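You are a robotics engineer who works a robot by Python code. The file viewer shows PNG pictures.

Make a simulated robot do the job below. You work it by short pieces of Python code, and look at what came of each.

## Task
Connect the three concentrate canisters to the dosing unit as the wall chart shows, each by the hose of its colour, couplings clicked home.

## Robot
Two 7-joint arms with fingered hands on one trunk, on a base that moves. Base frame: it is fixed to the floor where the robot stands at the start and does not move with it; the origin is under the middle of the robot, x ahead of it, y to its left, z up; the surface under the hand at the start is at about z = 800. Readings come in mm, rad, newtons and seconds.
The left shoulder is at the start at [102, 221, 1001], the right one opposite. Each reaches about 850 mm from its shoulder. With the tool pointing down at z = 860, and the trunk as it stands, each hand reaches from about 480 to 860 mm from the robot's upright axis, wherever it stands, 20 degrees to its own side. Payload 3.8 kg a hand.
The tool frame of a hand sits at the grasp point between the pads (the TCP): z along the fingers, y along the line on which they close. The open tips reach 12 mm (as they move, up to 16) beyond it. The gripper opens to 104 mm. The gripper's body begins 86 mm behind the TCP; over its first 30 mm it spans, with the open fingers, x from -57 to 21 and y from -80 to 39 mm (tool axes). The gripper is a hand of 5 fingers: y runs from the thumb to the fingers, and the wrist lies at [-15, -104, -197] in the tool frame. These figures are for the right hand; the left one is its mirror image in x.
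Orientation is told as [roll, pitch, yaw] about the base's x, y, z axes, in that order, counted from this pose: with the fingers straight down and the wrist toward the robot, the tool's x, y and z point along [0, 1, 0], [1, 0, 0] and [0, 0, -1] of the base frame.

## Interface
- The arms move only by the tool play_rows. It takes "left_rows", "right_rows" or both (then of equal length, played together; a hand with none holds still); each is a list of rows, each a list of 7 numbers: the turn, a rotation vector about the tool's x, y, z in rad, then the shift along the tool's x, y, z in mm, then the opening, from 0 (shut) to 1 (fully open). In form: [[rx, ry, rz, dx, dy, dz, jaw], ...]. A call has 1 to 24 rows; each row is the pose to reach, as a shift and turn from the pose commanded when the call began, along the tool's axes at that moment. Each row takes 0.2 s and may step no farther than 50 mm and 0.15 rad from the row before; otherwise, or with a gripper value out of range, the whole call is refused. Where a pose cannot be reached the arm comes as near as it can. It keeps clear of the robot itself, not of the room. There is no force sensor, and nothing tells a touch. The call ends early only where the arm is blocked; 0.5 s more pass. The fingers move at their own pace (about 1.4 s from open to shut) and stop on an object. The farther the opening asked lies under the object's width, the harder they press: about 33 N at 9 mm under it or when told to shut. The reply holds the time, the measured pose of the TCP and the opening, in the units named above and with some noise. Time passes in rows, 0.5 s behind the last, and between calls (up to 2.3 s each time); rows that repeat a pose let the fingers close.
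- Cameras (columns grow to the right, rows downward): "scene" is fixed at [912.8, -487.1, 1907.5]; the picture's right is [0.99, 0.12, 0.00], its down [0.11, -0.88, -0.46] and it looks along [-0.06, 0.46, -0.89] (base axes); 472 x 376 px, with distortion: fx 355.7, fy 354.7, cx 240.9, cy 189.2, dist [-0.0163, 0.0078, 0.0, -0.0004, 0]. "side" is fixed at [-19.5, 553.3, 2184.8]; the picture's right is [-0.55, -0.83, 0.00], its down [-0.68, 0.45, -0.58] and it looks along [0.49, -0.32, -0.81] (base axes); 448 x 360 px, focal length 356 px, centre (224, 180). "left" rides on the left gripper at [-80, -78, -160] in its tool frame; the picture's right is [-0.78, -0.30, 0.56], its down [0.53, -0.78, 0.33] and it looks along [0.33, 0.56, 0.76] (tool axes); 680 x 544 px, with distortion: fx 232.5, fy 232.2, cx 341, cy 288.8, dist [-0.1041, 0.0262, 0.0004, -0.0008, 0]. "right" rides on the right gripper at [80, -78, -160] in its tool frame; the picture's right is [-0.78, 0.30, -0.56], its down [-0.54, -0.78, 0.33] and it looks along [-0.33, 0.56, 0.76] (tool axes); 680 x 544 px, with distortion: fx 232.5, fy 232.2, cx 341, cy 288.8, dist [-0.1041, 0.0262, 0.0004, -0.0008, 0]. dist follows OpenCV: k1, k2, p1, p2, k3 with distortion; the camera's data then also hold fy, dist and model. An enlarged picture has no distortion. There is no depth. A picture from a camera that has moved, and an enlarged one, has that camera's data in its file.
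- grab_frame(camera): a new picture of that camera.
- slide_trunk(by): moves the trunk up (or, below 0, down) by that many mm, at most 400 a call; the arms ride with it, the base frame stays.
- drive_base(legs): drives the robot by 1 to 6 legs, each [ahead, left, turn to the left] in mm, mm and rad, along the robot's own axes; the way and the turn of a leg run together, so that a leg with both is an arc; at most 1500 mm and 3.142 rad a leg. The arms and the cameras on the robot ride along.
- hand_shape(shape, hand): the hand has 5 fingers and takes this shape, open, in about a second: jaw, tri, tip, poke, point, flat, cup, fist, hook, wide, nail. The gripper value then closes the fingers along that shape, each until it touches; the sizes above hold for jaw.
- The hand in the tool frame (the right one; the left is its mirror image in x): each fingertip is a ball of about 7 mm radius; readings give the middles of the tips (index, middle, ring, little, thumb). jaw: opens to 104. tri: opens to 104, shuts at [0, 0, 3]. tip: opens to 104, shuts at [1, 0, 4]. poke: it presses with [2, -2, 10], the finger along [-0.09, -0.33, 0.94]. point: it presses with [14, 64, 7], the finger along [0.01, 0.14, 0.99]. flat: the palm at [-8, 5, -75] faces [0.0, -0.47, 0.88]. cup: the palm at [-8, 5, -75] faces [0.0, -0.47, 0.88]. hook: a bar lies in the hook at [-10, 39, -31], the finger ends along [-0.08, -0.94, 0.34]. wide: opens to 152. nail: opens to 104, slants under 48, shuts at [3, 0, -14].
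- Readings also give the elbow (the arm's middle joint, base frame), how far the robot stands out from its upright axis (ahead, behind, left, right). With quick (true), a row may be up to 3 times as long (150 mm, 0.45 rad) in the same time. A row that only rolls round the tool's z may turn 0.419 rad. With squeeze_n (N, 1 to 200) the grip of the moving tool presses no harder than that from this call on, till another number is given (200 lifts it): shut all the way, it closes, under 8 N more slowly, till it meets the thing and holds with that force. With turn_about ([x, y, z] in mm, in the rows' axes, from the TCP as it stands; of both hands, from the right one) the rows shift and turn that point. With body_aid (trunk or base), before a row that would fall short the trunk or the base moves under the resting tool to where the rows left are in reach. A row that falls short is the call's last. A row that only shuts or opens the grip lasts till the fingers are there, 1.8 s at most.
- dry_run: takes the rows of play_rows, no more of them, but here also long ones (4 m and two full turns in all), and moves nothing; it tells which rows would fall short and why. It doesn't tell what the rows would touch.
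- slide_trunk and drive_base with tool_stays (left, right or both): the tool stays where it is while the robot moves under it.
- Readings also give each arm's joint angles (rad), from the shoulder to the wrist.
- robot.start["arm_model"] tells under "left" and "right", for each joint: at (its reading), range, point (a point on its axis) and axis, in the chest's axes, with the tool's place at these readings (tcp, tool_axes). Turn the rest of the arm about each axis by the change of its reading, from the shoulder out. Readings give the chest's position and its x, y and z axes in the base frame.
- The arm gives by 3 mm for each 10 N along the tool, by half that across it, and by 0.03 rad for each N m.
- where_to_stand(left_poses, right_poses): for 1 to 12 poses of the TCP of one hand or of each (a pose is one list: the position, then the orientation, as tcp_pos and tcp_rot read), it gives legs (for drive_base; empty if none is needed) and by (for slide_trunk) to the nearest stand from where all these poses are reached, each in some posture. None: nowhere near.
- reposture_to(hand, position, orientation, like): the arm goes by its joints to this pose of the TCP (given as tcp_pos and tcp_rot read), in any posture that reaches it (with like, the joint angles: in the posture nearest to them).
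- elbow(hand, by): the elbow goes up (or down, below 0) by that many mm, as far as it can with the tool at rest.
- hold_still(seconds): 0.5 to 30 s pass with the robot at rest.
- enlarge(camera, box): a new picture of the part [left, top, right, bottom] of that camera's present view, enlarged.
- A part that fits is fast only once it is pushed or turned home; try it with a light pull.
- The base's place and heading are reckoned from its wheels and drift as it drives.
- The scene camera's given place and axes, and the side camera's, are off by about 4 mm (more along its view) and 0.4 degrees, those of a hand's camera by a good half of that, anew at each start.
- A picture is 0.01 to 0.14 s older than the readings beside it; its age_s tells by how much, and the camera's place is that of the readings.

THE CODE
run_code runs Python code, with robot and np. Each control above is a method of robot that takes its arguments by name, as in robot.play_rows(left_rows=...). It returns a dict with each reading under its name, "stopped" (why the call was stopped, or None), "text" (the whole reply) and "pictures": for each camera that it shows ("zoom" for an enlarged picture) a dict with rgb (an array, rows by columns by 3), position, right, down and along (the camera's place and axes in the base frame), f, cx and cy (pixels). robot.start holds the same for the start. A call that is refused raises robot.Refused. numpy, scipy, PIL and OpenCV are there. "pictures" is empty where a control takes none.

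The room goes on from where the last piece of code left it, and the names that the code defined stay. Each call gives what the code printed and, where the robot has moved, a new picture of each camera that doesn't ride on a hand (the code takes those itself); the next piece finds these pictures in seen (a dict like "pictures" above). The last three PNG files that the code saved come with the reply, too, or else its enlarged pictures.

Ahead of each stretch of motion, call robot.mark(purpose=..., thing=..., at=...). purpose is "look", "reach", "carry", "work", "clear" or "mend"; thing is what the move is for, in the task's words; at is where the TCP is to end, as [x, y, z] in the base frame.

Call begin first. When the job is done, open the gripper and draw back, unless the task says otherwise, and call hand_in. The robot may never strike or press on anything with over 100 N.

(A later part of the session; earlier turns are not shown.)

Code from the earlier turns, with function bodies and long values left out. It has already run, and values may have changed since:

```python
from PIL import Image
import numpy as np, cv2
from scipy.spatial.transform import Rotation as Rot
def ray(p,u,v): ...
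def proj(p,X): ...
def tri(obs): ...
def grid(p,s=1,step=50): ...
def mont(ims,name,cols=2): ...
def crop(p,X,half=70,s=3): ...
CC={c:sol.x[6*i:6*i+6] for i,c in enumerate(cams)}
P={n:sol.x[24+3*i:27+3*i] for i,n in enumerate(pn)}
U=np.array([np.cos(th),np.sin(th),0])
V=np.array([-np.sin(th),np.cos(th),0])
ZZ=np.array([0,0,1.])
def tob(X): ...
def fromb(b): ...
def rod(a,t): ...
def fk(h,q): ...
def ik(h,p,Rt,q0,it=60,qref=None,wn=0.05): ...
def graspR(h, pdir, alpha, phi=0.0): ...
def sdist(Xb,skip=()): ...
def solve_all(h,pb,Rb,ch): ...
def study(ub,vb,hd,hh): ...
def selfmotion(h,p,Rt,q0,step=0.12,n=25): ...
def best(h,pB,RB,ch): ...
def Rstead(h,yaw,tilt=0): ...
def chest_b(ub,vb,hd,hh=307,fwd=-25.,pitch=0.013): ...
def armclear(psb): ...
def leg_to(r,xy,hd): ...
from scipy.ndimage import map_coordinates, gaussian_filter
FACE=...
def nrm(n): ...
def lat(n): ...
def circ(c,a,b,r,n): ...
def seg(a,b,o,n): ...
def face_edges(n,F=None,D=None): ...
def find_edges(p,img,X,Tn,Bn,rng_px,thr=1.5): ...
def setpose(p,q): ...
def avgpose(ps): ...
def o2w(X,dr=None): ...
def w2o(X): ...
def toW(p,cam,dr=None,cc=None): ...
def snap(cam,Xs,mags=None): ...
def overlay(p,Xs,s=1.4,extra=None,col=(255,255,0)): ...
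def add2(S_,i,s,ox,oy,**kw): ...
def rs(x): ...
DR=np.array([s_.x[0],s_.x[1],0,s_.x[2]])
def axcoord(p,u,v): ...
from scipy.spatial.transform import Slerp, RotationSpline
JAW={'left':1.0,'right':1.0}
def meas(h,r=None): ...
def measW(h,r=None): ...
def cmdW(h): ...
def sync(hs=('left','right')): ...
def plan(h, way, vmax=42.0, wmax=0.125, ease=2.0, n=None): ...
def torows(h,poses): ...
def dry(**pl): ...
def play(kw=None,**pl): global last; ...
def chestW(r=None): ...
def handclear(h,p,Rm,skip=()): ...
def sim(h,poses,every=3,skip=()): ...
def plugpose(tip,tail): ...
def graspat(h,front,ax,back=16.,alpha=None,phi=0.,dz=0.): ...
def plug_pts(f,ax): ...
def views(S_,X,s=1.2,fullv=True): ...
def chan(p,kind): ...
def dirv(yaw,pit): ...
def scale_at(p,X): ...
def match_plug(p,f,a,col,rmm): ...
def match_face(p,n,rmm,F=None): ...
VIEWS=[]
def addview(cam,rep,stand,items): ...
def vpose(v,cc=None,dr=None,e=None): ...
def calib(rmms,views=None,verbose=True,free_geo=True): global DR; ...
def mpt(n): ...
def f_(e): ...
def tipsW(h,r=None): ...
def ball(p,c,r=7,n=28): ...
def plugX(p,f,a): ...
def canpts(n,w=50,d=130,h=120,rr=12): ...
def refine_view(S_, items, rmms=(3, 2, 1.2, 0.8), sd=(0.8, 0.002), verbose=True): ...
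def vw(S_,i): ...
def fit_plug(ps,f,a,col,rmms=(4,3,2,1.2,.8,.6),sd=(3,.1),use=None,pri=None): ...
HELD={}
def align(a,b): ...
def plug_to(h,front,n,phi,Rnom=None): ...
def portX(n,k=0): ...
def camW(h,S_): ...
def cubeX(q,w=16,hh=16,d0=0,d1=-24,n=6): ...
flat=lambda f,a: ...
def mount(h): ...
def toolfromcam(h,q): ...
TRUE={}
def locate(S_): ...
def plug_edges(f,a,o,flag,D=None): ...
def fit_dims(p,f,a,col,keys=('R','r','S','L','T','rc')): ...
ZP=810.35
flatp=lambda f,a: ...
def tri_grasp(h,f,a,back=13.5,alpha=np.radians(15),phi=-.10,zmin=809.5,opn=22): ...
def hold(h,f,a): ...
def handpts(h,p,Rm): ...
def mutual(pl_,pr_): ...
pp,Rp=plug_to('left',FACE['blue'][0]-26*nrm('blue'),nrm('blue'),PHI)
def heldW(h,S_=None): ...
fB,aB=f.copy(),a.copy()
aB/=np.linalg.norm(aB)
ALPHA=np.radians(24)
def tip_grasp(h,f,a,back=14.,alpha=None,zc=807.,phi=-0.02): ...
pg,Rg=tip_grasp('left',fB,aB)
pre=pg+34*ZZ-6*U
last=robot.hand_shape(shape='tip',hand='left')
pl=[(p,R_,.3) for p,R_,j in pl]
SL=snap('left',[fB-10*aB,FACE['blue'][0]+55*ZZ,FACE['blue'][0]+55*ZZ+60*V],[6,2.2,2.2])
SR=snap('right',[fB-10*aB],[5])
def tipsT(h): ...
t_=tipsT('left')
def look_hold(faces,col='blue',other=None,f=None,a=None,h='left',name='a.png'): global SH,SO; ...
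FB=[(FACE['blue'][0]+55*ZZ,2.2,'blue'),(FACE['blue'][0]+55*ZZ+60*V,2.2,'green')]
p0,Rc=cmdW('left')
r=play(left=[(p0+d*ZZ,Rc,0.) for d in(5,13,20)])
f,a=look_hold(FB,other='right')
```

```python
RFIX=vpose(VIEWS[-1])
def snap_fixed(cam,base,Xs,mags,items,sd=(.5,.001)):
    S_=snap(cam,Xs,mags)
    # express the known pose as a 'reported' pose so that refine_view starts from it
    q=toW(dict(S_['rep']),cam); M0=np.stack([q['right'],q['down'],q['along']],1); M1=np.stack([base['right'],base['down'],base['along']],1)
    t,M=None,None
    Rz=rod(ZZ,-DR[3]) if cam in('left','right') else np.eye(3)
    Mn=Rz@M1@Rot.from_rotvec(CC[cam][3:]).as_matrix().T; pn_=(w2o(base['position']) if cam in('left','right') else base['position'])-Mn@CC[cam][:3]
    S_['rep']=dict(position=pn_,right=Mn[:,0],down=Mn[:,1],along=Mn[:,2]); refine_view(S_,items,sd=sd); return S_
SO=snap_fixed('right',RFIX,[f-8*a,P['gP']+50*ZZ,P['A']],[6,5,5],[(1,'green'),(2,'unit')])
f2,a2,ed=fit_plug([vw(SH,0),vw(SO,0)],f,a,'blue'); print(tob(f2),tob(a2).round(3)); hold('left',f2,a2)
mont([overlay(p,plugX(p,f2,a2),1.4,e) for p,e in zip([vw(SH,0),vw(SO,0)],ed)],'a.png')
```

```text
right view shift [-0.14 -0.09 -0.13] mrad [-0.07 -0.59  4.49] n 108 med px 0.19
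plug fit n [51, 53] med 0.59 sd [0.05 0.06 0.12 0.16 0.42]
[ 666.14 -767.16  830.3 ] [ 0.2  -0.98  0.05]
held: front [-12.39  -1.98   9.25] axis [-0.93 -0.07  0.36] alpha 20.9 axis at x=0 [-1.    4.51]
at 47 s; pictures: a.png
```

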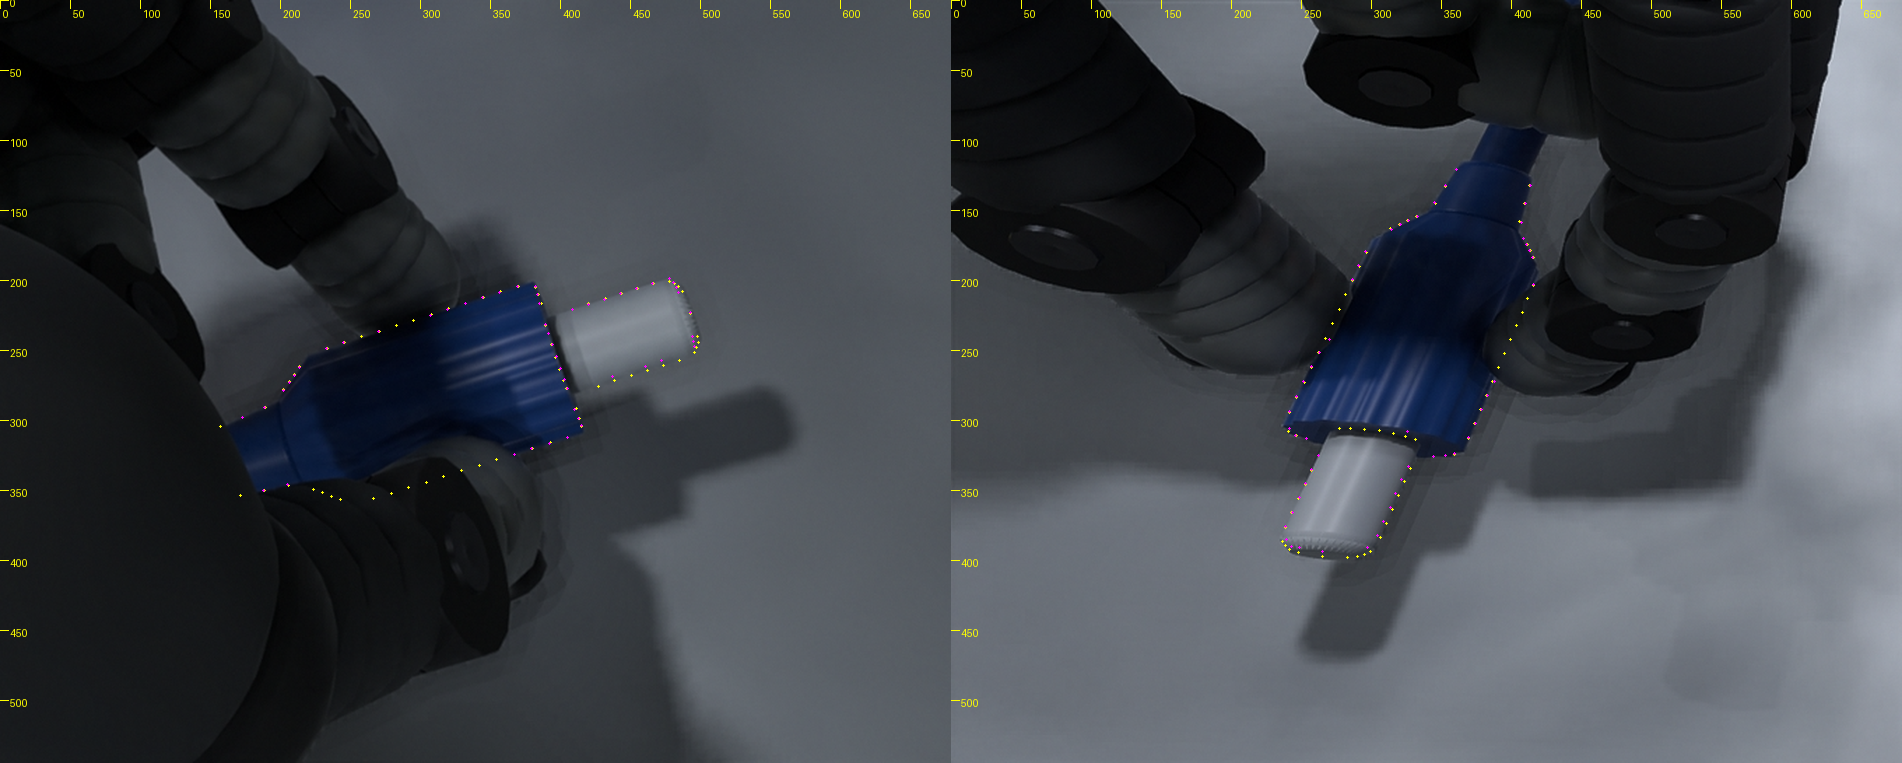

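```python
old=(SH,SO,dict(HELD),f2.copy(),a2.copy())
last=robot.hold_still(seconds=0.5); print(last['left_fingertips'],last['left_gripper_width'],last['time_s'])
def look2(faces,col='blue',h='left',name='a.png',f=None,a=None,ritems=None):
    global SH,SO
    if f is None: f,a=heldW(h)
    SH=snap(h,[f-8*a]+[X for X,m,n in faces],[6]+[m for X,m,n in faces])
    refine_view(SH,[(i+1,k) for i,(X,m,n) in enumerate(faces) for k in n.split()]); locate(SH); f,a=heldW(h,SH)
    SO=snap_fixed('right',RFIX,[f-8*a,P['gP']+50*ZZ,P['A']],[6,5,5],[(1,'green'),(2,'unit')])
    f1,a1,ed=fit_plug([vw(SH,0)],f,a,col,sd=(4,.25)); print('mono',tob(f1),tob(a1).round(3)); hold(h,f1,a1)
    f1,a1,ed=fit_plug([vw(SH,0),vw(SO,0)],f1,a1,col); print('two ',tob(f1),tob(a1).round(3)); hold(h,f1,a1)
    mont([overlay(p,np.vstack([plugX(p,f1,a1),portX('blue')]),1.4,e) for p,e in zip([vw(SH,0),vw(SO,0)],ed)],name); return f1,a1
f,a=look2(FB)
def shift_between(p0,p1,box):
    # image shift of a patch between two zooms of one camera, in pixels of the first
    A_=np.array([[p1['f']/p0['f'],0,p1['cx']-p0['cx']*p1['f']/p0['f']],[0,p1['f']/p0['f'],p1['cy']-p0['cy']*p1['f']/p0['f']]],np.float32)
    g0=cv2.cvtColor(p0['rgb'],cv2.COLOR_RGB2GRAY).astype(np.float32); g1=cv2.warpAffine(cv2.cvtColor(p1['rgb'],cv2.COLOR_RGB2GRAY).astype(np.float32),A_,g0.shape[::-1],flags=cv2.INTER_LINEAR|cv2.WARP_INVERSE_MAP)
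    return g0,g1
ims=[]
for k in(0,1):
    g0,g1=shift_between(old[k]['zs'][0],[SH,SO][k]['zs'][0],None); ims.append(Image.fromarray(np.clip(np.stack([g0,g1,g1],2)*2.2,0,255).astype(np.uint8)).resize((952,762)))
mont(ims,'b.png')
```

```text
[[-1.1, 12.7, 4.8], [9.3, -3.8, -52.7], [25.4, -5.6, -60.8], [35.8, -7.0, -65.9], [-1.1, -14.2, 2.5]] 9.9 47.4
left view shift [0.67 0.48 0.3 ] mrad [-0.73  0.56  0.08] n 135 med px 0.13
left located [ 663.75 -752.26  833.68] vs cmd [-0.1  -0.13 -0.03] mrad [-0.31  0.02 -0.28] vs reading [-0.22  0.01  0.34]
right view shift [-0.13 -0.09 -0.13] mrad [-0.08 -0.58  4.47] n 108 med px 0.19
plug fit n [50] med 0.38 sd [0.49 0.34 1.25 0.57 0.95]
mono [ 667.51 -767.65  829.56] [ 0.26 -0.96  0.05]
held: front [-12.77  -0.67  10.22] axis [-0.93 -0.01  0.36] alpha 21.3 axis at x=0 [-0.47  5.23]
plug fit n [48, 51] med 0.58 sd [0.06 0.06 0.12 0.17 0.48]
two  [ 667.   -767.73  830.64] [ 0.25 -0.97  0.06]
held: front [-13.16  -1.17   9.2 ] axis [-0.94 -0.02  0.35] alpha 20.5 axis at x=0 [-0.87  4.27]
at 48 s; pictures: scene, side, a.png, b.png
```

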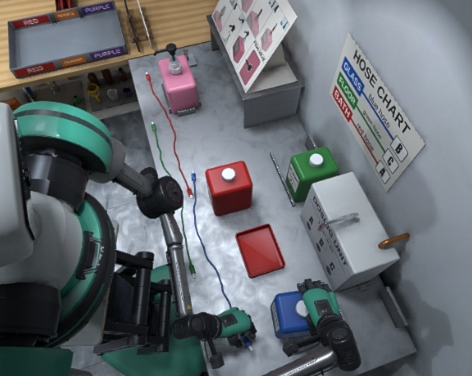

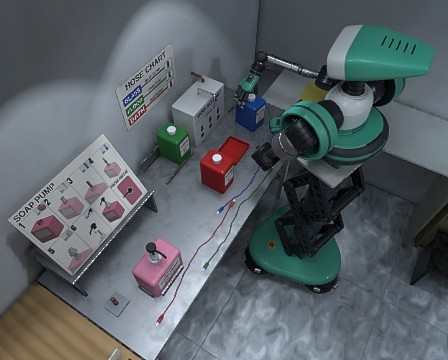

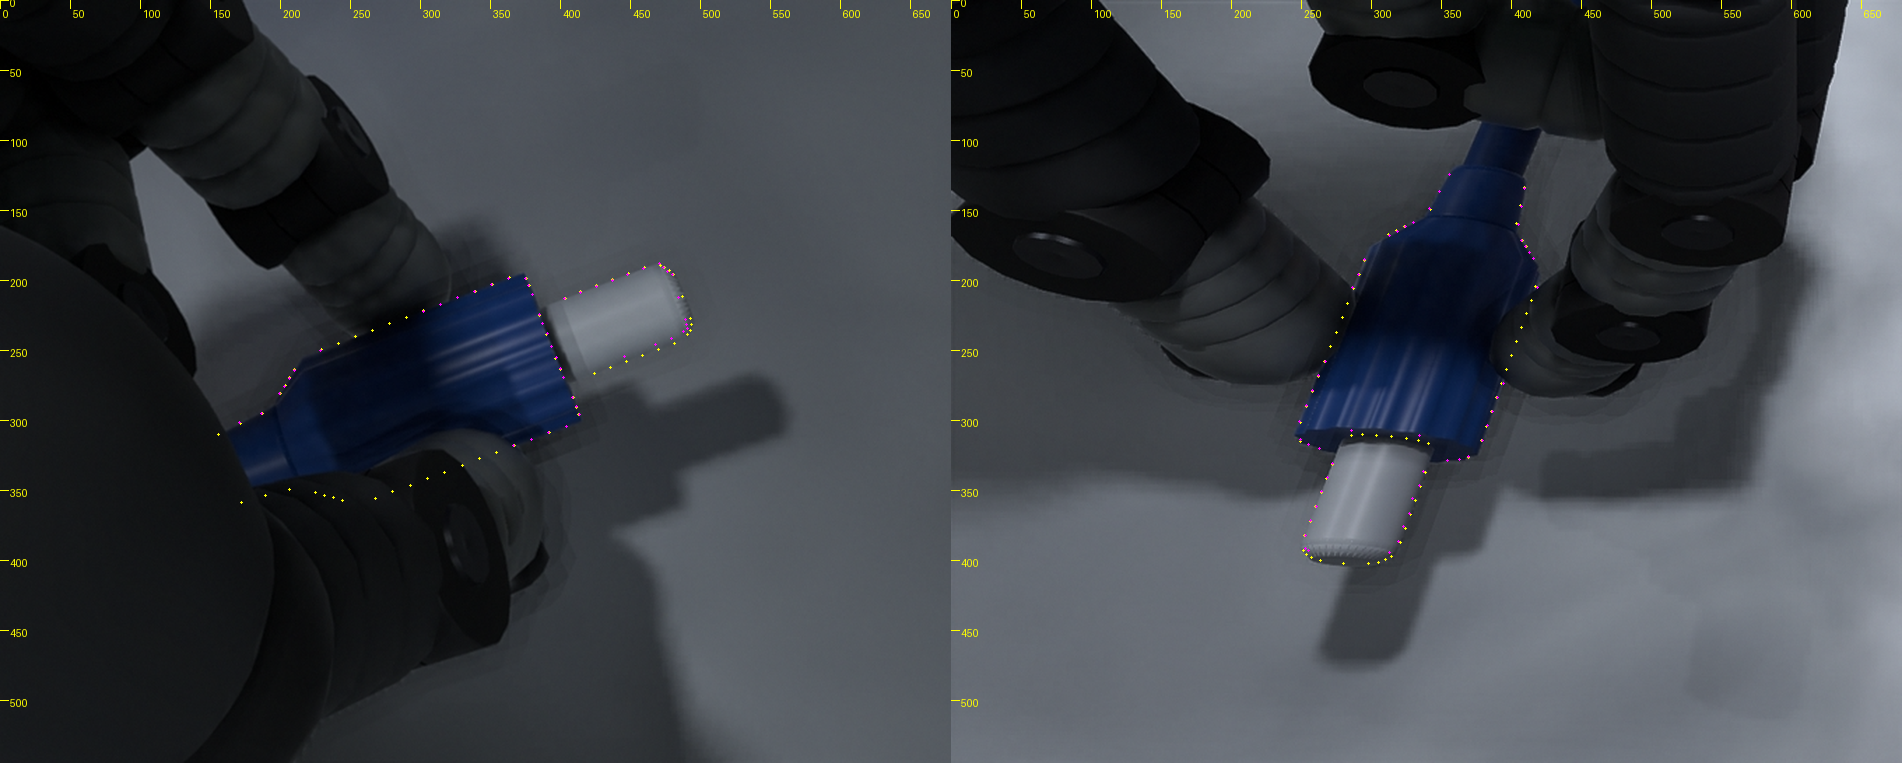

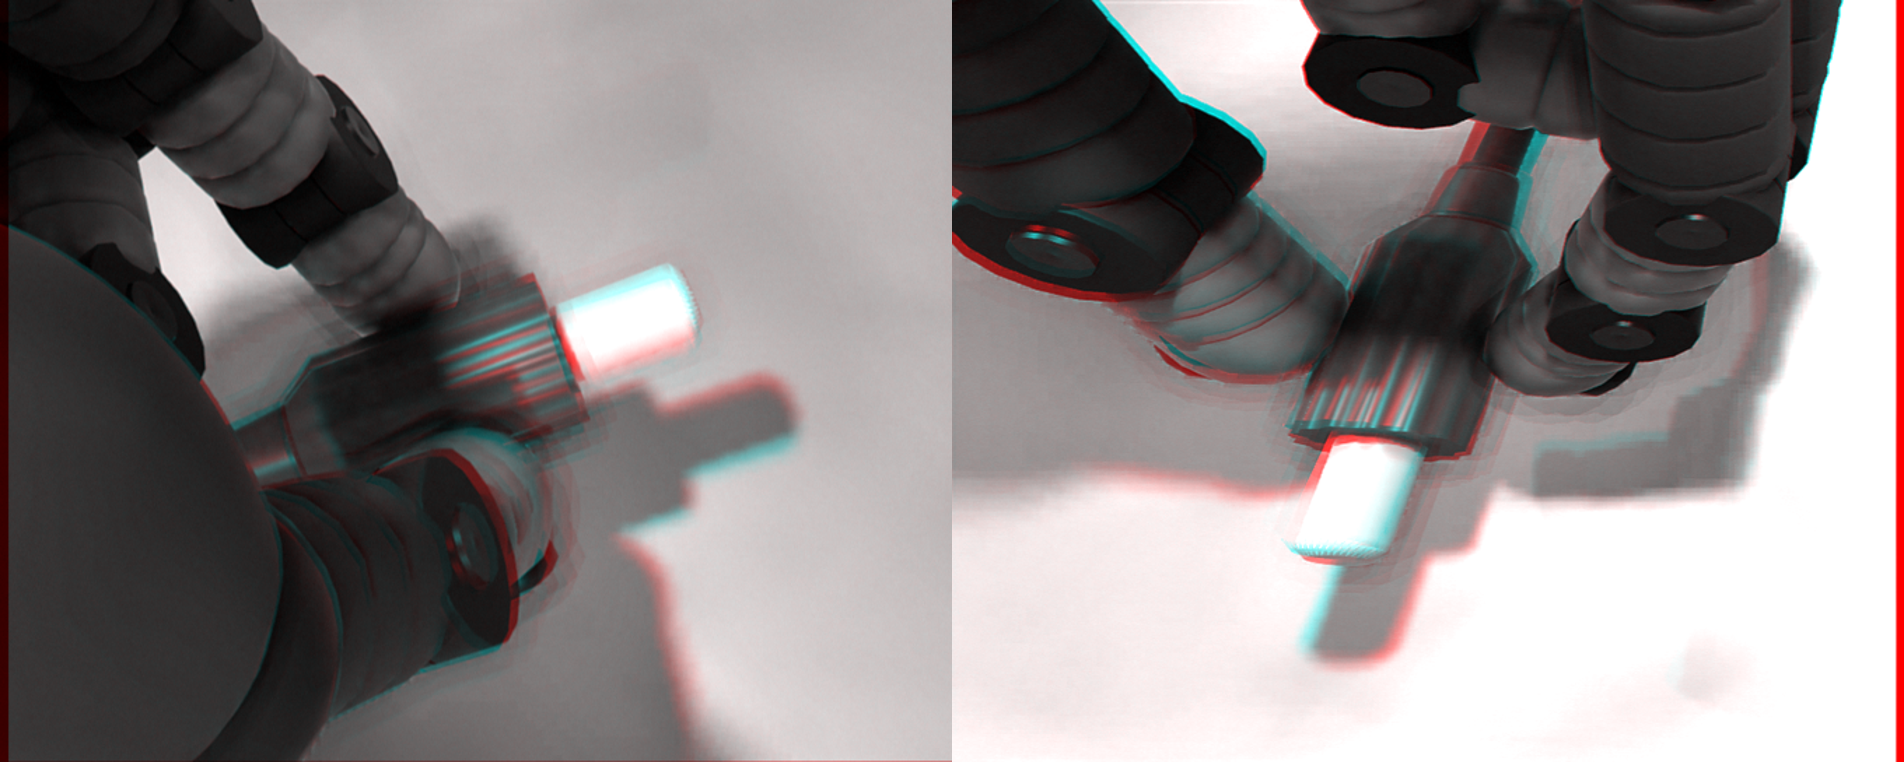

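```python
PHI=.65
pp,Rp=plug_to('left',FACE['blue'][0]-26*nrm('blue'),nrm('blue'),PHI)
p0,Rc=cmdW('left'); sl=Slerp([0,1],Rot.from_matrix([Rc,Rp]))
mid=(fromb([684,-738,852]),sl(.55).as_matrix(),0)
pl=plan('left',[mid]); 
r=dry(left=plan('left',[mid,(pp,Rp,0),(pp+33*nrm('blue'),Rp,0)]))
if 'every row' in r['text']:
    robot.mark(purpose='carry',thing='blue hose coupling to the blue canister',at=[float(a) for a in w2o(pp)])
    r=play(left=pl); print(r['left_fingertips'])
    f,a=look2([(FACE['blue'][0]+55*ZZ,2,'blue')])
```

```text
dry: [13] every row is in reach
left fingertips at the last pose, as now bent (base frame): [[976.0, -332.0, 843.0], [943.0, -323.0, 894.0], [926.0, -328.0, 897.0], [915.0, -332.0, 898.0], [982.0, -351.0, 861.0]]
left t 49.6 bench [ 681.61 -740.38  851.84] err [-2.39 -2.38 -0.16] rot err mrad [-1.02  5.14 -2.41] w 9.6 q [0.398, 0.009, -1.14, 1.47, -0.15, -1.552, 2.527] elbow [ 523.34 -378.31 1053.94]
chest [496.8, -337.0, 1320.3] [0.9912, 0.132, -0.0128] ["left joints allow a turn about the tool's z of: [3.316, -0.698]"]
[[-1.1, 12.5, 4.1], [9.3, -3.8, -52.7], [25.4, -5.6, -60.8], [35.8, -7.0, -65.9], [-2.4, -12.1, 3.1]]
left view shift [-0.64  0.71 -0.41] mrad [-0.42  0.05 -0.23] n 80 med px 0.07
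left located [ 683.37 -739.57  850.75] vs cmd [-0.63 -1.57 -1.25] mrad [ 0.91  2.9  -2.49] vs reading [ 1.76  0.81 -1.09]
right view shift [-0.14 -0.09 -0.13] mrad [-0.07 -0.61  4.41] n 108 med px 0.19
plug fit n [54] med 0.56 sd [0.2  0.07 1.7  0.31 1.16]
mono [ 690.9  -753.81  846.69] [ 0.67 -0.74  0.1 ]
held: front [-10.52  -4.13  12.17] axis [-0.9  -0.15  0.42] alpha 24.6 axis at x=0 [-2.33  7.27]
plug fit n [54, 6] med 0.50 sd [0.09 0.07 0.69 0.27 1.05]
two  [ 690.79 -753.79  847.6 ] [ 0.67 -0.74  0.1 ]
held: front [-10.83  -4.51  11.38] axis [-0.9  -0.16  0.41] alpha 24.5 axis at x=0 [-2.62  6.37]
at 50 s; pictures: scene, side, a.png
```

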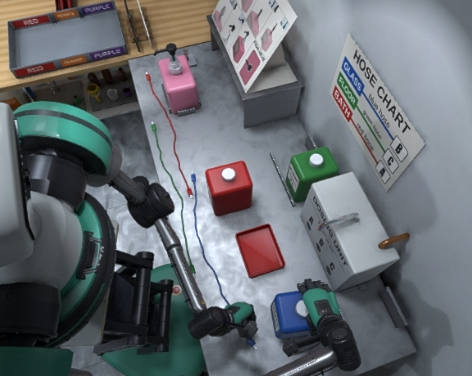

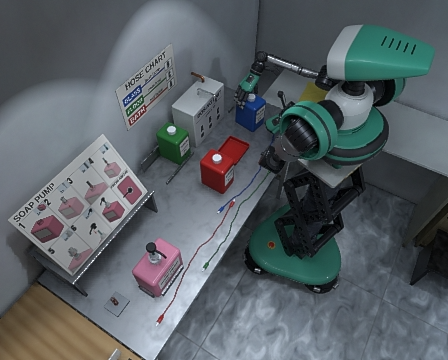

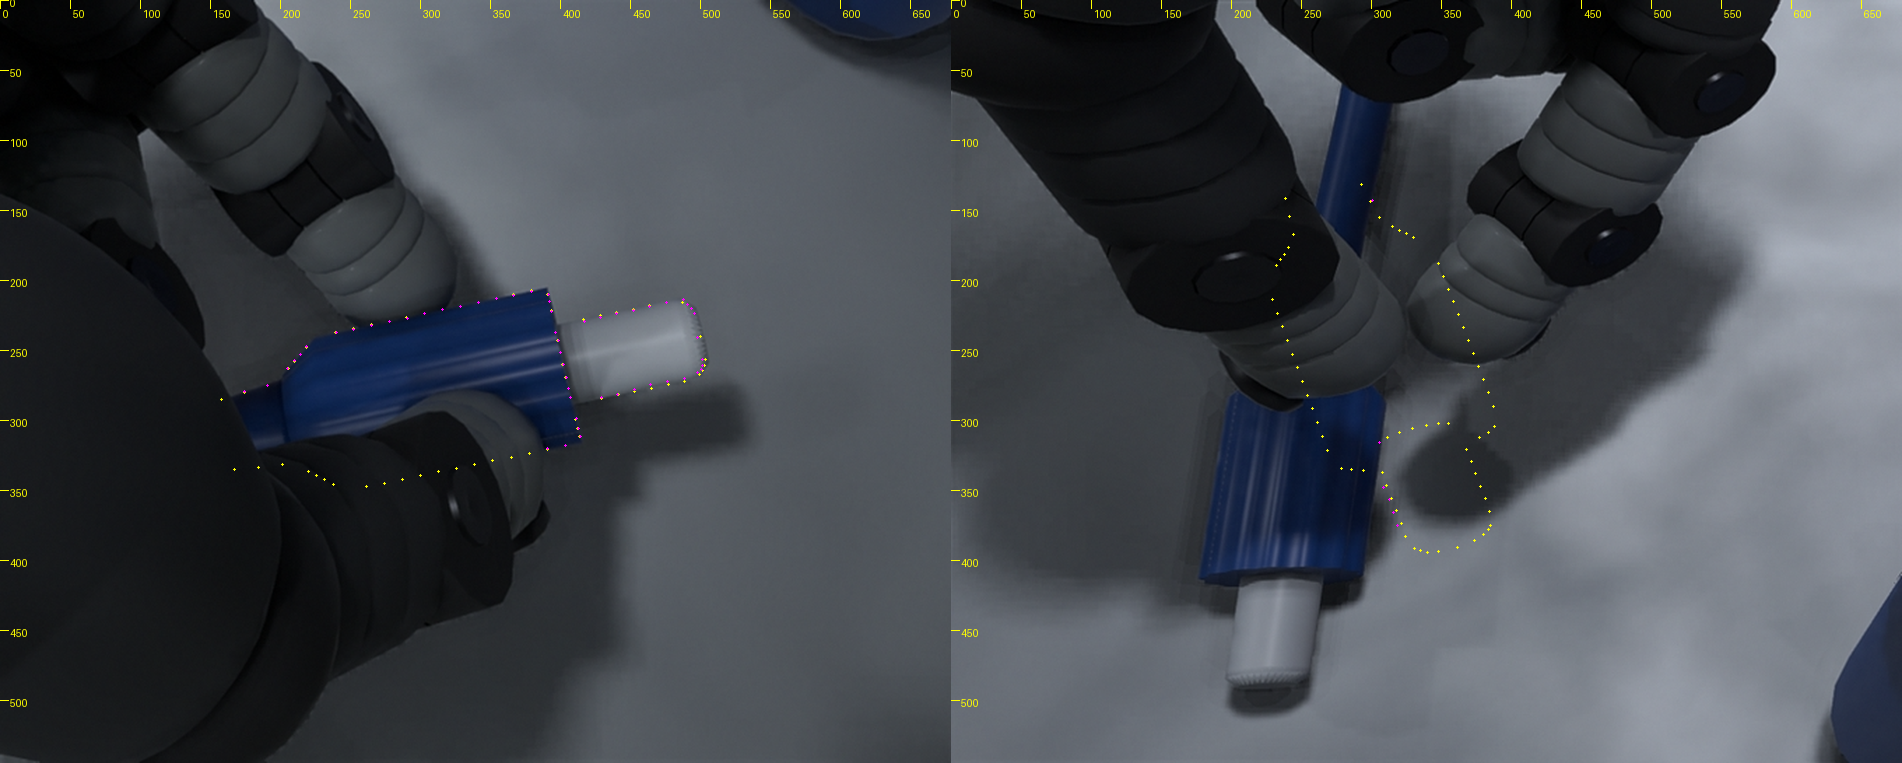

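```python
SH=snap('left',[fromb([672,-755,810]),FACE['blue'][0]+55*ZZ],[6,2]); refine_view(SH,[(1,'blue')]); locate(SH)
SO=snap_fixed('right',RFIX,[fromb([672,-755,810]),P['gP']+50*ZZ,P['A']],[6,5,5],[(1,'green'),(2,'unit')])
def find_plug(p,col,near,z=ZP,rad=45):
    # white stem next to a coloured sleeve, lying flat: coarse search, then edge fit
    ch=chan(p,col); mn=chan(p,'min'); best_=None
    g=np.arange(-rad,rad+1,2.); A_,B_=np.meshgrid(g,g); C0=np.stack([near[0]+A_.ravel(),near[1]+B_.ravel(),np.full(A_.size,z)],1)
    S_=[(s,l) for s in(-22,-16,-10,-4) for l in(-5.5,0,5.5)]+[(-32,0),(-40,0)]; O_=[(s,l) for s in(-20,-12,-4) for l in(-11,11)]+[(4,0),(9,0),(4,6),(4,-6),(-33,8),(-33,-8)]
    thr=np.percentile(ch,99)*.35
    for yaw in np.radians(np.arange(0,360,5)):
        a=dirv(yaw,0); b=np.cross(ZZ,a); sc=np.zeros(len(C0))
        for L_,sg in((S_,1),(O_,-1)):
            for s,l in L_:
                uv=proj(p,C0+s*a+l*b); sc+=sg*np.clip(map_coordinates(ch,[uv[:,1],uv[:,0]],order=0)/thr,0,1)
        i=sc.argmax()
        if best_ is None or sc[i]>best_[0]: best_=(sc[i],C0[i],a)
    return best_
sc,f,a=find_plug(vw(SO,0),'blue',fromb([674,-766,810]),rad=20); print(sc)
f,a,ed=fit_plug([vw(SO,0),vw(SH,0)],f,a,'blue',pri=flatp); print(tob(f),tob(a))
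fB,aB=f.copy(),a.copy(); fB[2]=ZP; aB[2]=0; aB/=np.linalg.norm(aB)
mont([overlay(p,plugX(p,fB,aB),1.2) for p in [vw(SH,0),vw(SO,0)]],'a.png')
pg,Rg=tip_grasp('left',fB,aB,alpha=np.radians(18),zc=810)
pre=pg+26*ZZ-4*U
pl=plan('left',[(pre,Rg,.6)]); r=dry(left=plan('left',[(pre,Rg,.6),(pg-14*ZZ,Rg,.3)]))
```

```text
left view shift [-0.59  0.72 -0.39] mrad [-0.53  0.04 -0.38] n 80 med px 0.06
left located [ 683.43 -739.6   850.87] vs cmd [ 0.06 -0.03  0.12] mrad [ 0.16 -0.41 -0.21] vs reading [ 1.82  0.78 -0.97]
right view shift [-0.14 -0.09 -0.13] mrad [-0.07 -0.61  4.42] n 108 med px 0.20
7.829537808895111
plug fit n [25, 16] med 0.02 sd [0.22 0.24 0.3  0.83 0.36]
[ 671.31 -745.23  810.35] [-0.33  0.94  0.  ]
dry: [24] left hand would fall short: row 6, 7, 8, 9, 10, 11, 12, 13, 14, 15, 16, 17, 18, 19, 20, 21, 22, 23, 24 (row 6: the arm would meet the robot's body; short by 1.0 mm and 0.087 rad; the last pose is in reach with the trunk moved by -250.0 mm; with body_aid the robot looks for a place from which the rows are in reach)
left fingertips at the last pose, as now bent (base frame): [[923.0, -407.0, 796.0], [950.0, -416.0, 844.0], [964.0, -428.0, 847.0], [974.0, -435.0, 849.0], [936.0, -396.0, 797.0]]
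at 50 s; pictures: scene, side, a.png
```

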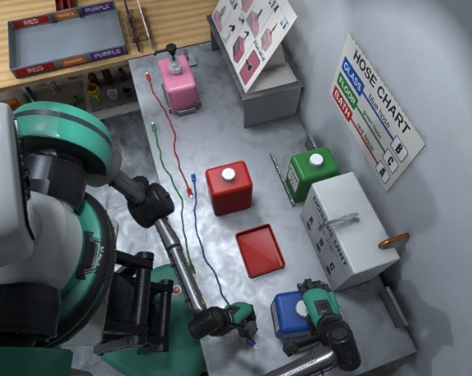

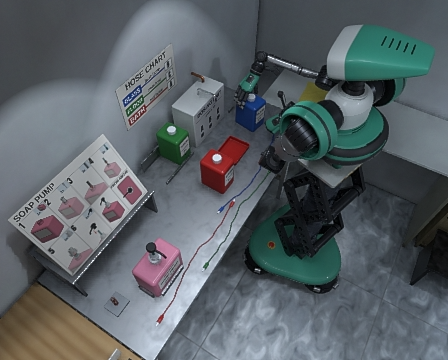

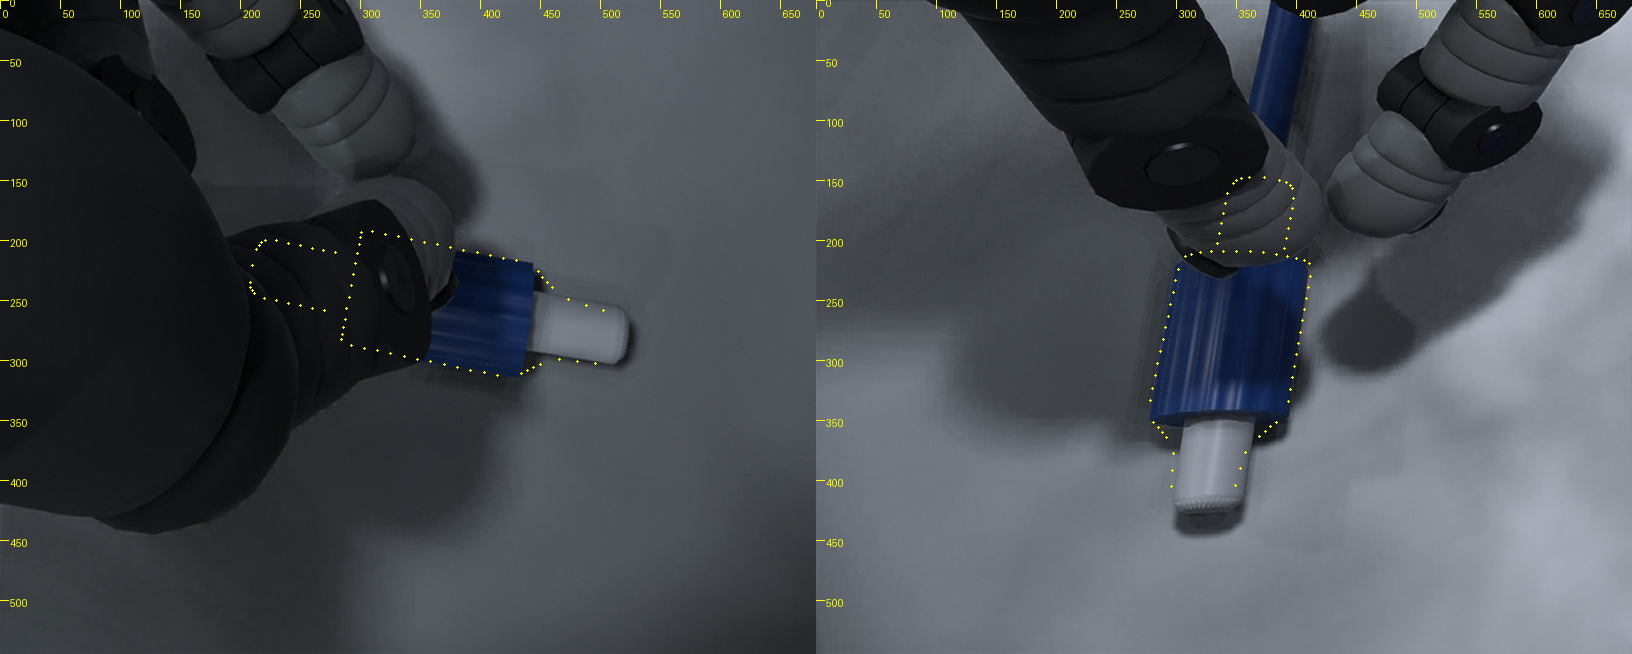

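```python
f,a,ed=fit_plug([vw(SO,0),vw(SH,0)],fB-24*aB,-aB,'blue',pri=flatp); print(tob(f),tob(a))
fB,aB=f.copy(),a.copy(); fB[2]=ZP; aB[2]=0; aB/=np.linalg.norm(aB)
pg,Rg=tip_grasp('left',fB,aB,alpha=np.radians(18),zc=810)
pre=pg+24*ZZ-4*U
pl=plan('left',[(pre,Rg,.6)]); r=dry(left=plan('left',[(pre,Rg,.6),(pg-14*ZZ,Rg,.3)]))
if 'every row' in r['text']:
    robot.mark(purpose='mend',thing='blue hose coupling that slipped',at=[float(a) for a in w2o(pg)])
    play(left=pl); last=robot.hand_shape(shape='nail',hand='left'); JAW['left']=1.; print(last['left_fingertips'])
    p0,Rc=cmdW('left'); r=play(left=[(p0,Rc,.28)]); print(r['left_fingertips'])
    SH=snap('left',[fB-8*aB+10*ZZ,FACE['blue'][0]+55*ZZ,FACE['blue'][0]+55*ZZ+60*V],[4,2.2,2.2]); refine_view(SH,[(1,'blue'),(2,'green')]); locate(SH)
    t_=tipsT('left'); SO=snap_fixed('right',RFIX,[t_[0]+10*ZZ-10*U,P['gP']+50*ZZ,P['A']],[3.5,5,5],[(1,'green'),(2,'unit')])
    SS=snap('scene',[t_[0]],[6]); SD=snap('side',[t_[0]],[6])
    def bright(p,g=1.8):
        q=dict(p); q['rgb']=(255*np.clip(p['rgb']/255.*1.3,0,1)**(1/g)).astype(np.uint8); return q
    mont([overlay(bright(q),np.vstack([ball(q,t_[i],7,20) for i in(0,4)]+[plugX(q,fB,aB)]),952/q['rgb'].shape[1]) for q in[vw(SH,0),vw(SO,0),vw(SS,0),vw(SD,0)]],'a.png')
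```

```text
plug fit n [59, 46] med 0.12 sd [0.07 0.08 0.28 0.24 0.35]
[ 679.69 -768.02  810.41] [ 0.37 -0.93 -0.  ]
dry: [8] every row is in reach
left fingertips at the last pose, as now bent (base frame): [[935.0, -393.0, 796.0], [908.0, -385.0, 844.0], [893.0, -374.0, 846.0], [882.0, -367.0, 849.0], [922.0, -404.0, 797.0]]
left t 52.5 bench [ 671.23 -752.32  838.24] err [-0.24  1.15  0.88] rot err mrad [-2.29 -7.36 -2.18] w 59.4 q [0.539, -0.023, -1.401, 1.354, -0.218, -1.543, 2.154] elbow [ 548.01 -397.13 1071.24]
chest [496.8, -337.0, 1320.5] [0.9912, 0.132, -0.0127] ["left joints allow a turn about the tool's z of: [6.283, -0.349]"]
[[0.2, 57.8, 2.7], [8.2, -3.4, -46.9], [24.9, -7.1, -55.4], [35.8, -8.1, -61.8], [0.0, -58.9, 2.2]]
left t 55.5 bench [ 671.18 -752.41  838.04] err [-0.28  1.06  0.68] rot err mrad [-3.02 -5.5  -0.18] w 29.9 q [0.538, -0.023, -1.401, 1.353, -0.218, -1.543, 2.154] elbow [ 548.01 -397.13 1071.24]
chest [496.7, -337.0, 1320.5] [0.9912, 0.132, -0.0127] ["left joints allow a turn about the tool's z of: [6.283, -0.349]"]
[[-2.6, 21.7, -13.5], [8.2, -3.4, -46.9], [24.9, -7.1, -55.4], [37.7, -7.9, -62.1], [-1.5, -22.9, -15.3]]
left view shift [0.22 0.06 1.04] mrad [-0.75  1.37 -0.05] n 160 med px 0.11
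left located [ 672.4  -751.37  837.51] vs cmd [0.94 2.1  0.15] mrad [-2.8  -5.3  -1.33] vs reading [ 1.22  1.05 -0.53]
right view shift [-0.09 -0.05 -0.05] mrad [ 0.02 -0.24  4.85] n 112 med px 0.18
at 56 s; pictures: scene, side, a.png
```

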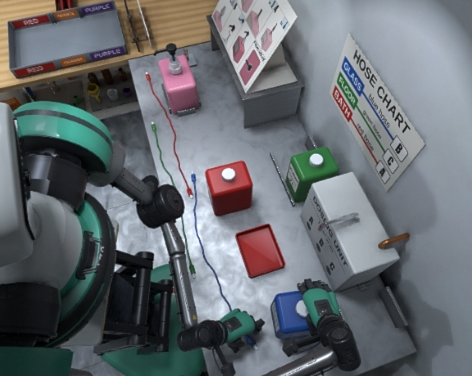

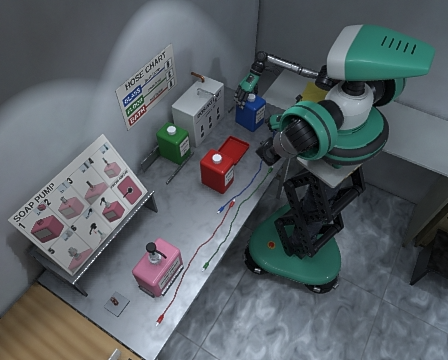

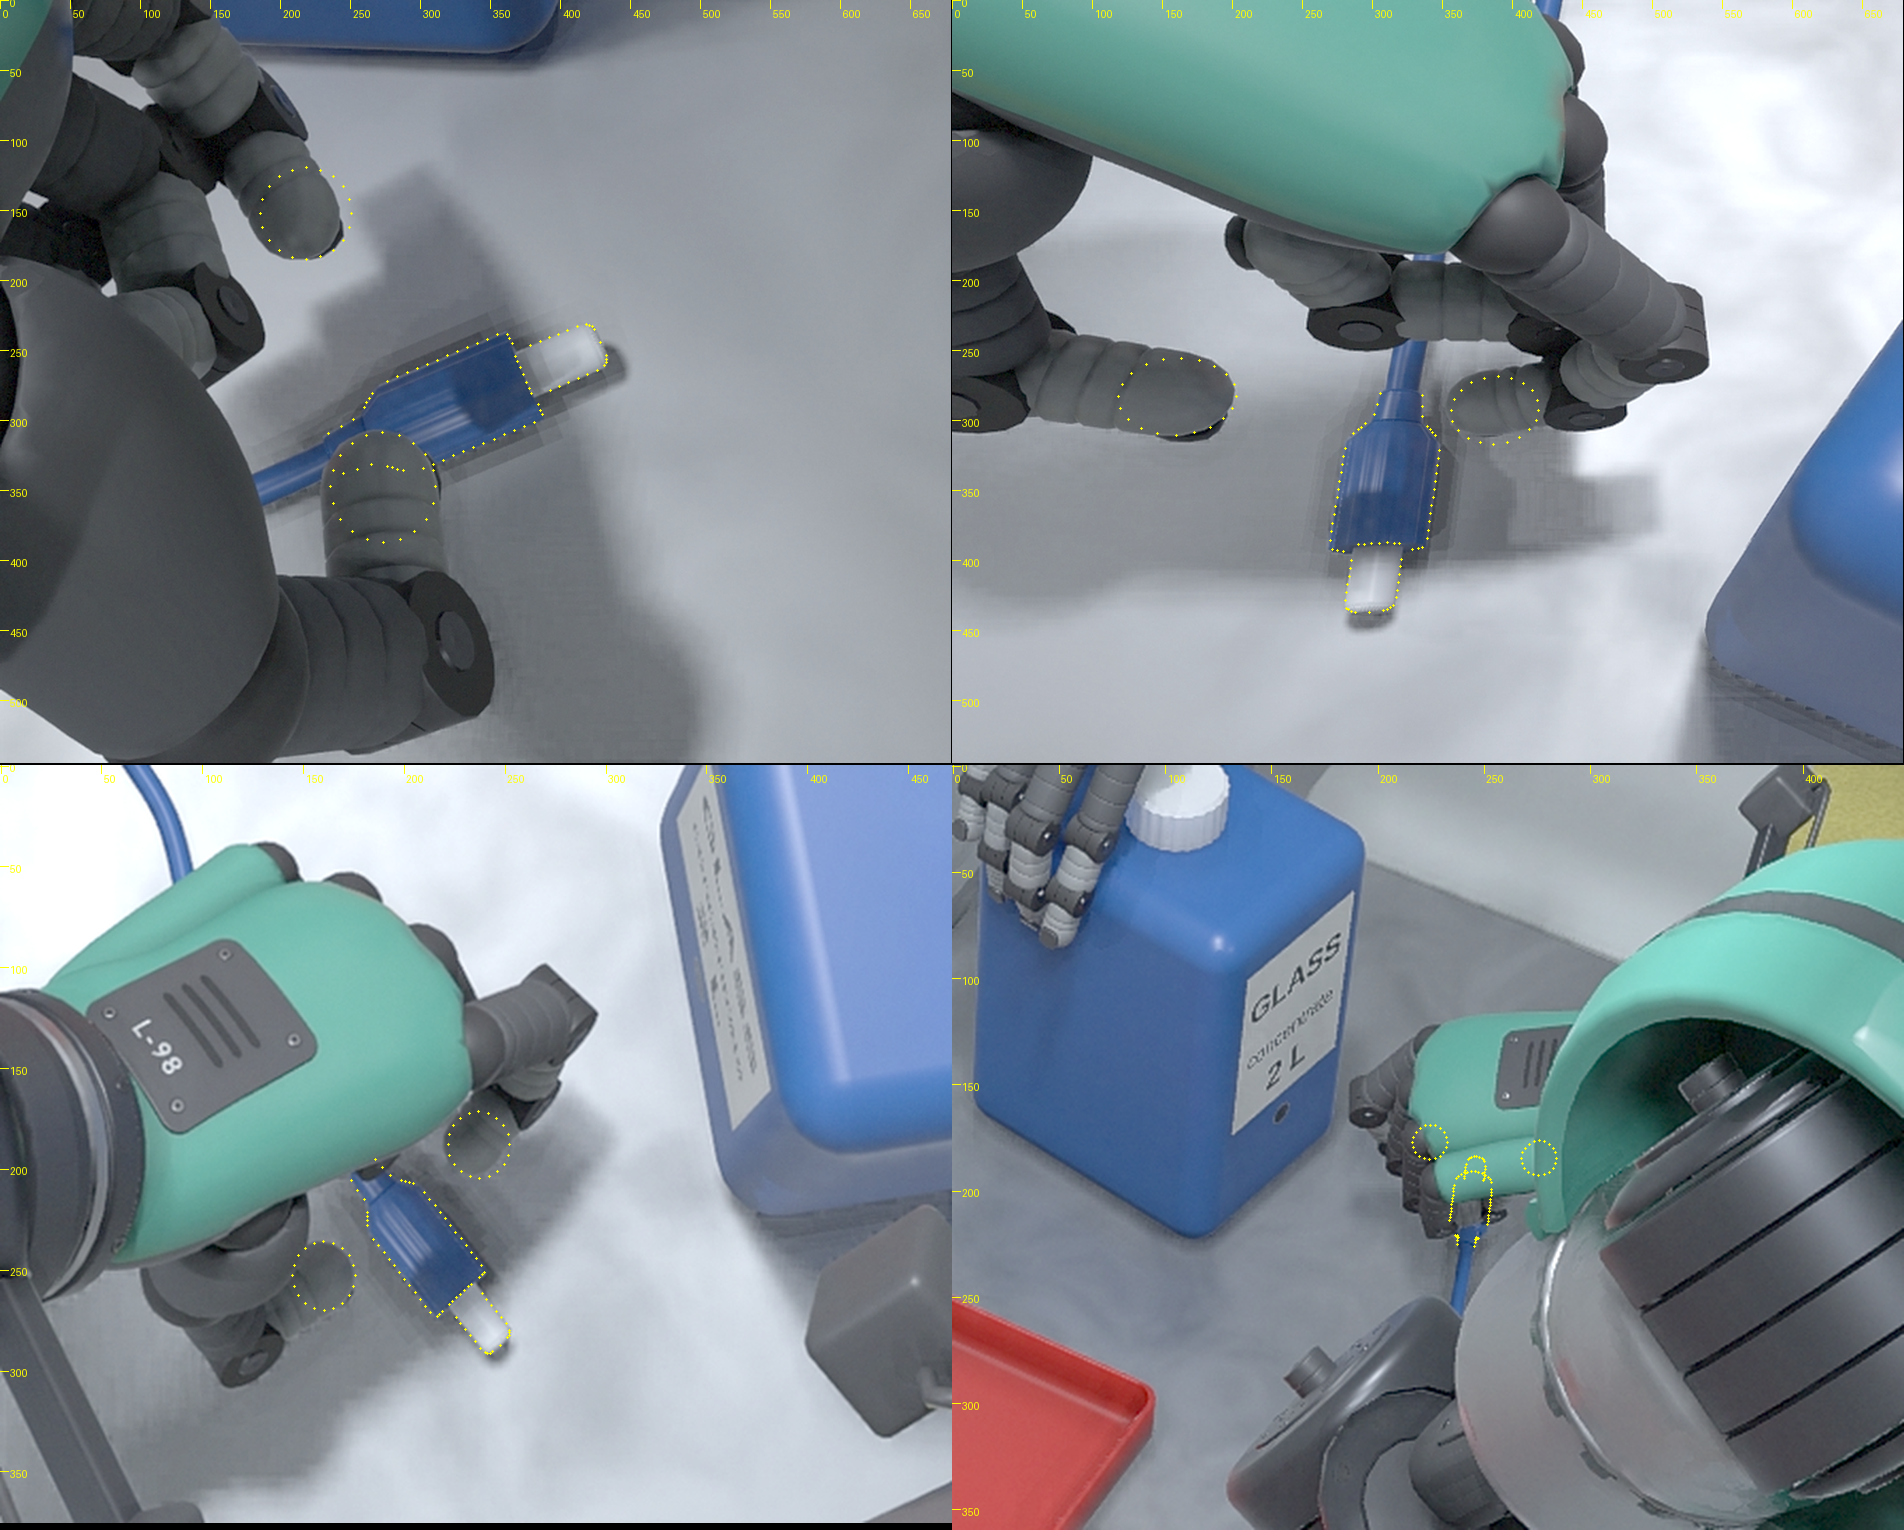

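```python
pT,RT=TRUE['left']; pL,pR=vw(SH,0),vw(SO,0); pS=vw(SS,0)
def tt(n,*o):
    X,e=tri(o); print(n,RT.T@(X-pT),e)
q=lambda p,x,y,ox=0,oy=0,s=1.4:(p,(x-ox+.5)/s-.5,(y-oy+.5)/s-.5)
tt('middle DIP cover',q(pL,232,305),q(pR,1360,330,952))
tt('thumb IP cover',q(pL,456,640),q(pR,965,397,952),q(pS,256,1363,0,764,952/472))
tt('index DIP cover',q(pL,281,101),q(pR,1582,416,952))
tt('index nail tip',q(pL,338,238),q(pR,1470,432,952))
def onx(p,u,v,x):
    o,d=ray(p,u,v); o=RT.T@(o-pT); d=RT.T@d; return o+d*(x-o[0])/d[0]
print('index PIP',onx(*q(pR,1660,367,952),-13),'middle PIP',onx(*q(pR,1535,330,952),4))
print('thumb nail',onx(*q(pR,1215,432,952),-1.5),onx(*q(pR,1165,441,952),-1.5))
Zs=snap('right',[t_[0],t_[4]],[6,6]); Zl=snap('left',[(t_[0]+t_[4])/2],[6])
mont([grid(bright(crop(setpose(Zs['zs'][0],SO['pose']),t_[0],130,3),2.2)),grid(bright(crop(setpose(Zs['zs'][1],SO['pose']),t_[4],130,3),2.2))],'a.png')
```

```text
middle DIP cover [  2.02   2.63 -33.15] [0.11, 0.11]
thumb IP cover [ -6.75 -45.45 -20.1 ] [0.21, 1.22, 1.05]
index DIP cover [ -8.64  36.61 -20.88] [0.13, 0.13]
index nail tip [-4.46 17.58 -8.84] [0.39, 0.39]
index PIP [-13.    49.54 -44.73] middle PIP [  4.    28.09 -32.89]
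thumb nail [ -1.5  -20.41  -3.52] [ -1.5  -27.45  -0.4 ]
at 56 s; pictures: a.png
```

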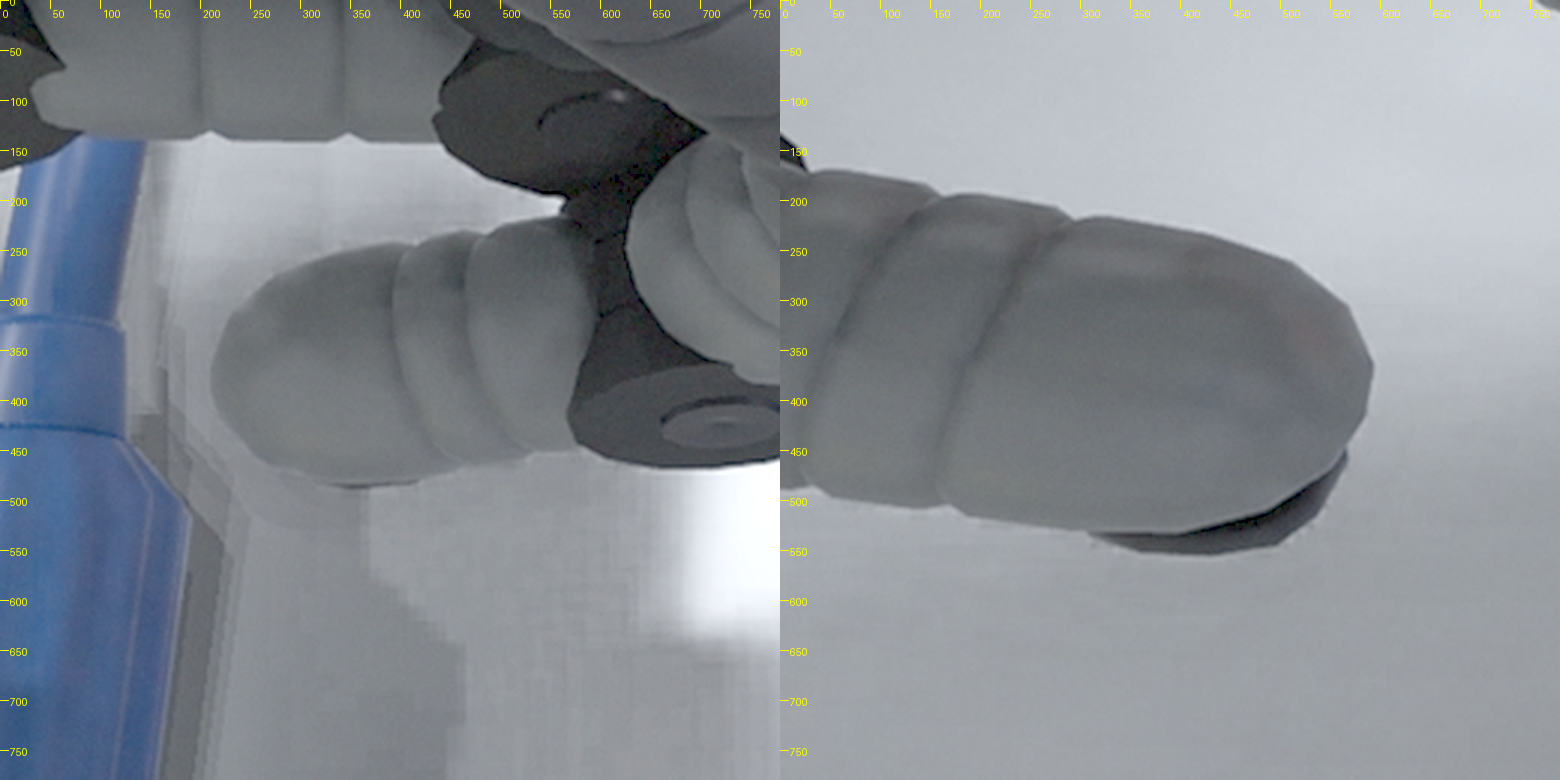

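```python
def nail_grasp(h,f,a,back=13.,alpha=np.radians(22),zc=809.8,phi=0.):
    s=1 if h=='right' else -1
    Rg=graspR(h,a,alpha,phi); p=f-back*a-Rg@np.array([2.*s,-.5,-14.4]); p[2]+=zc-f[2]; return p,Rg
pg,Rg=nail_grasp('left',fB,aB)
pl=plan('left',[(pg+12*ZZ,Rg,.28),(pg,Rg,.28)],n=5)+[(pg,Rg,.28),(pg,Rg,0.)]
robot.mark(purpose='mend',thing='blue hose coupling that slipped',at=[float(a) for a in w2o(pg)])
r=play(dict(squeeze_n=5),left=pl); print(r['left_fingertips'])
def look2(faces,col='blue',h='left',name='a.png',f=None,a=None):
    global SH,SO
    given=f is not None
    if not given: f,a=heldW(h)
    SH=snap(h,[f-8*a]+[X for X,m,n in faces],[6]+[m for X,m,n in faces])
    SO=snap_fixed('right',RFIX,[f-8*a,P['gP']+50*ZZ,P['A']],[6,5,5],[(1,'green'),(2,'unit')])
    refine_view(SH,[(i+1,k) for i,(X,m,n) in enumerate(faces) for k in n.split()]); locate(SH)
    if not given: f,a=heldW(h,SH)
    f1,a1,ed=fit_plug([vw(SH,0)],f,a,col,sd=(4,.25)); print('mono',tob(f1),tob(a1).round(3)); hold(h,f1,a1)
    f1,a1,ed=fit_plug([vw(SH,0),vw(SO,0)],f1,a1,col); print('two ',tob(f1),tob(a1).round(3)); hold(h,f1,a1)
    mont([overlay(bright(p),np.vstack([plugX(p,f1,a1),portX('blue')]),1.4,e) for p,e in zip([vw(SH,0),vw(SO,0)],ed)],name); return f1,a1
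f,a=look2(FB,f=fB,a=aB); print(tob(tipsT('left')[[0,4]]))
```

```text
left t 58.1 bench [ 675.67 -760.56  795.54] err [-0.99 -1.52 -0.16] rot err mrad [2.02 2.96 1.93] w 11.5 q [0.552, -0.047, -1.471, 1.197, -0.204, -1.379, 2.292] elbow [ 542.37 -403.12 1073.64]
chest [496.9, -335.8, 1320.9] [0.9912, 0.132, -0.0125] ["left joints allow a turn about the tool's z of: [4.189, -0.349]"]
[[-2.9, 11.1, -13.9], [8.8, -3.3, -49.2], [24.3, -7.3, -57.3], [35.7, -7.8, -62.7], [-1.8, -15.1, -16.7]]
right view shift [-0.29 -0.   -0.13] mrad [ 0.21 -0.75  4.32] n 108 med px 0.23
left view shift [0.87 2.19 0.83] mrad [-1.67  1.41 -0.73] n 160 med px 0.13
left located [ 675.86 -759.88  796.41] vs cmd [-0.81 -0.84  0.71] mrad [1.39 3.4  0.58] vs reading [0.18 0.68 0.87]
plug fit n [55] med 0.30 sd [0.23 0.3  0.8  0.51 1.09]
mono [ 676.32 -768.88  809.4 ] [ 0.33 -0.94 -0.03]
held: front [-12.75  -2.93  -8.87] axis [-0.92 -0.04  0.4 ] alpha 23.5 axis at x=0 [ -2.38 -14.43]
plug fit n [55, 48] med 0.81 sd [0.08 0.09 0.13 0.26 0.66]
two  [ 676.02 -768.81  809.99] [ 0.32 -0.95  0.01]
held: front [-12.8   -3.18  -9.48] axis [-0.93 -0.06  0.36] alpha 21.3 axis at x=0 [ -2.4  -14.47]
[[ 685.29 -753.46  810.37]
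 [ 660.19 -761.22  812.62]]
at 58 s; pictures: scene, side, a.png
```

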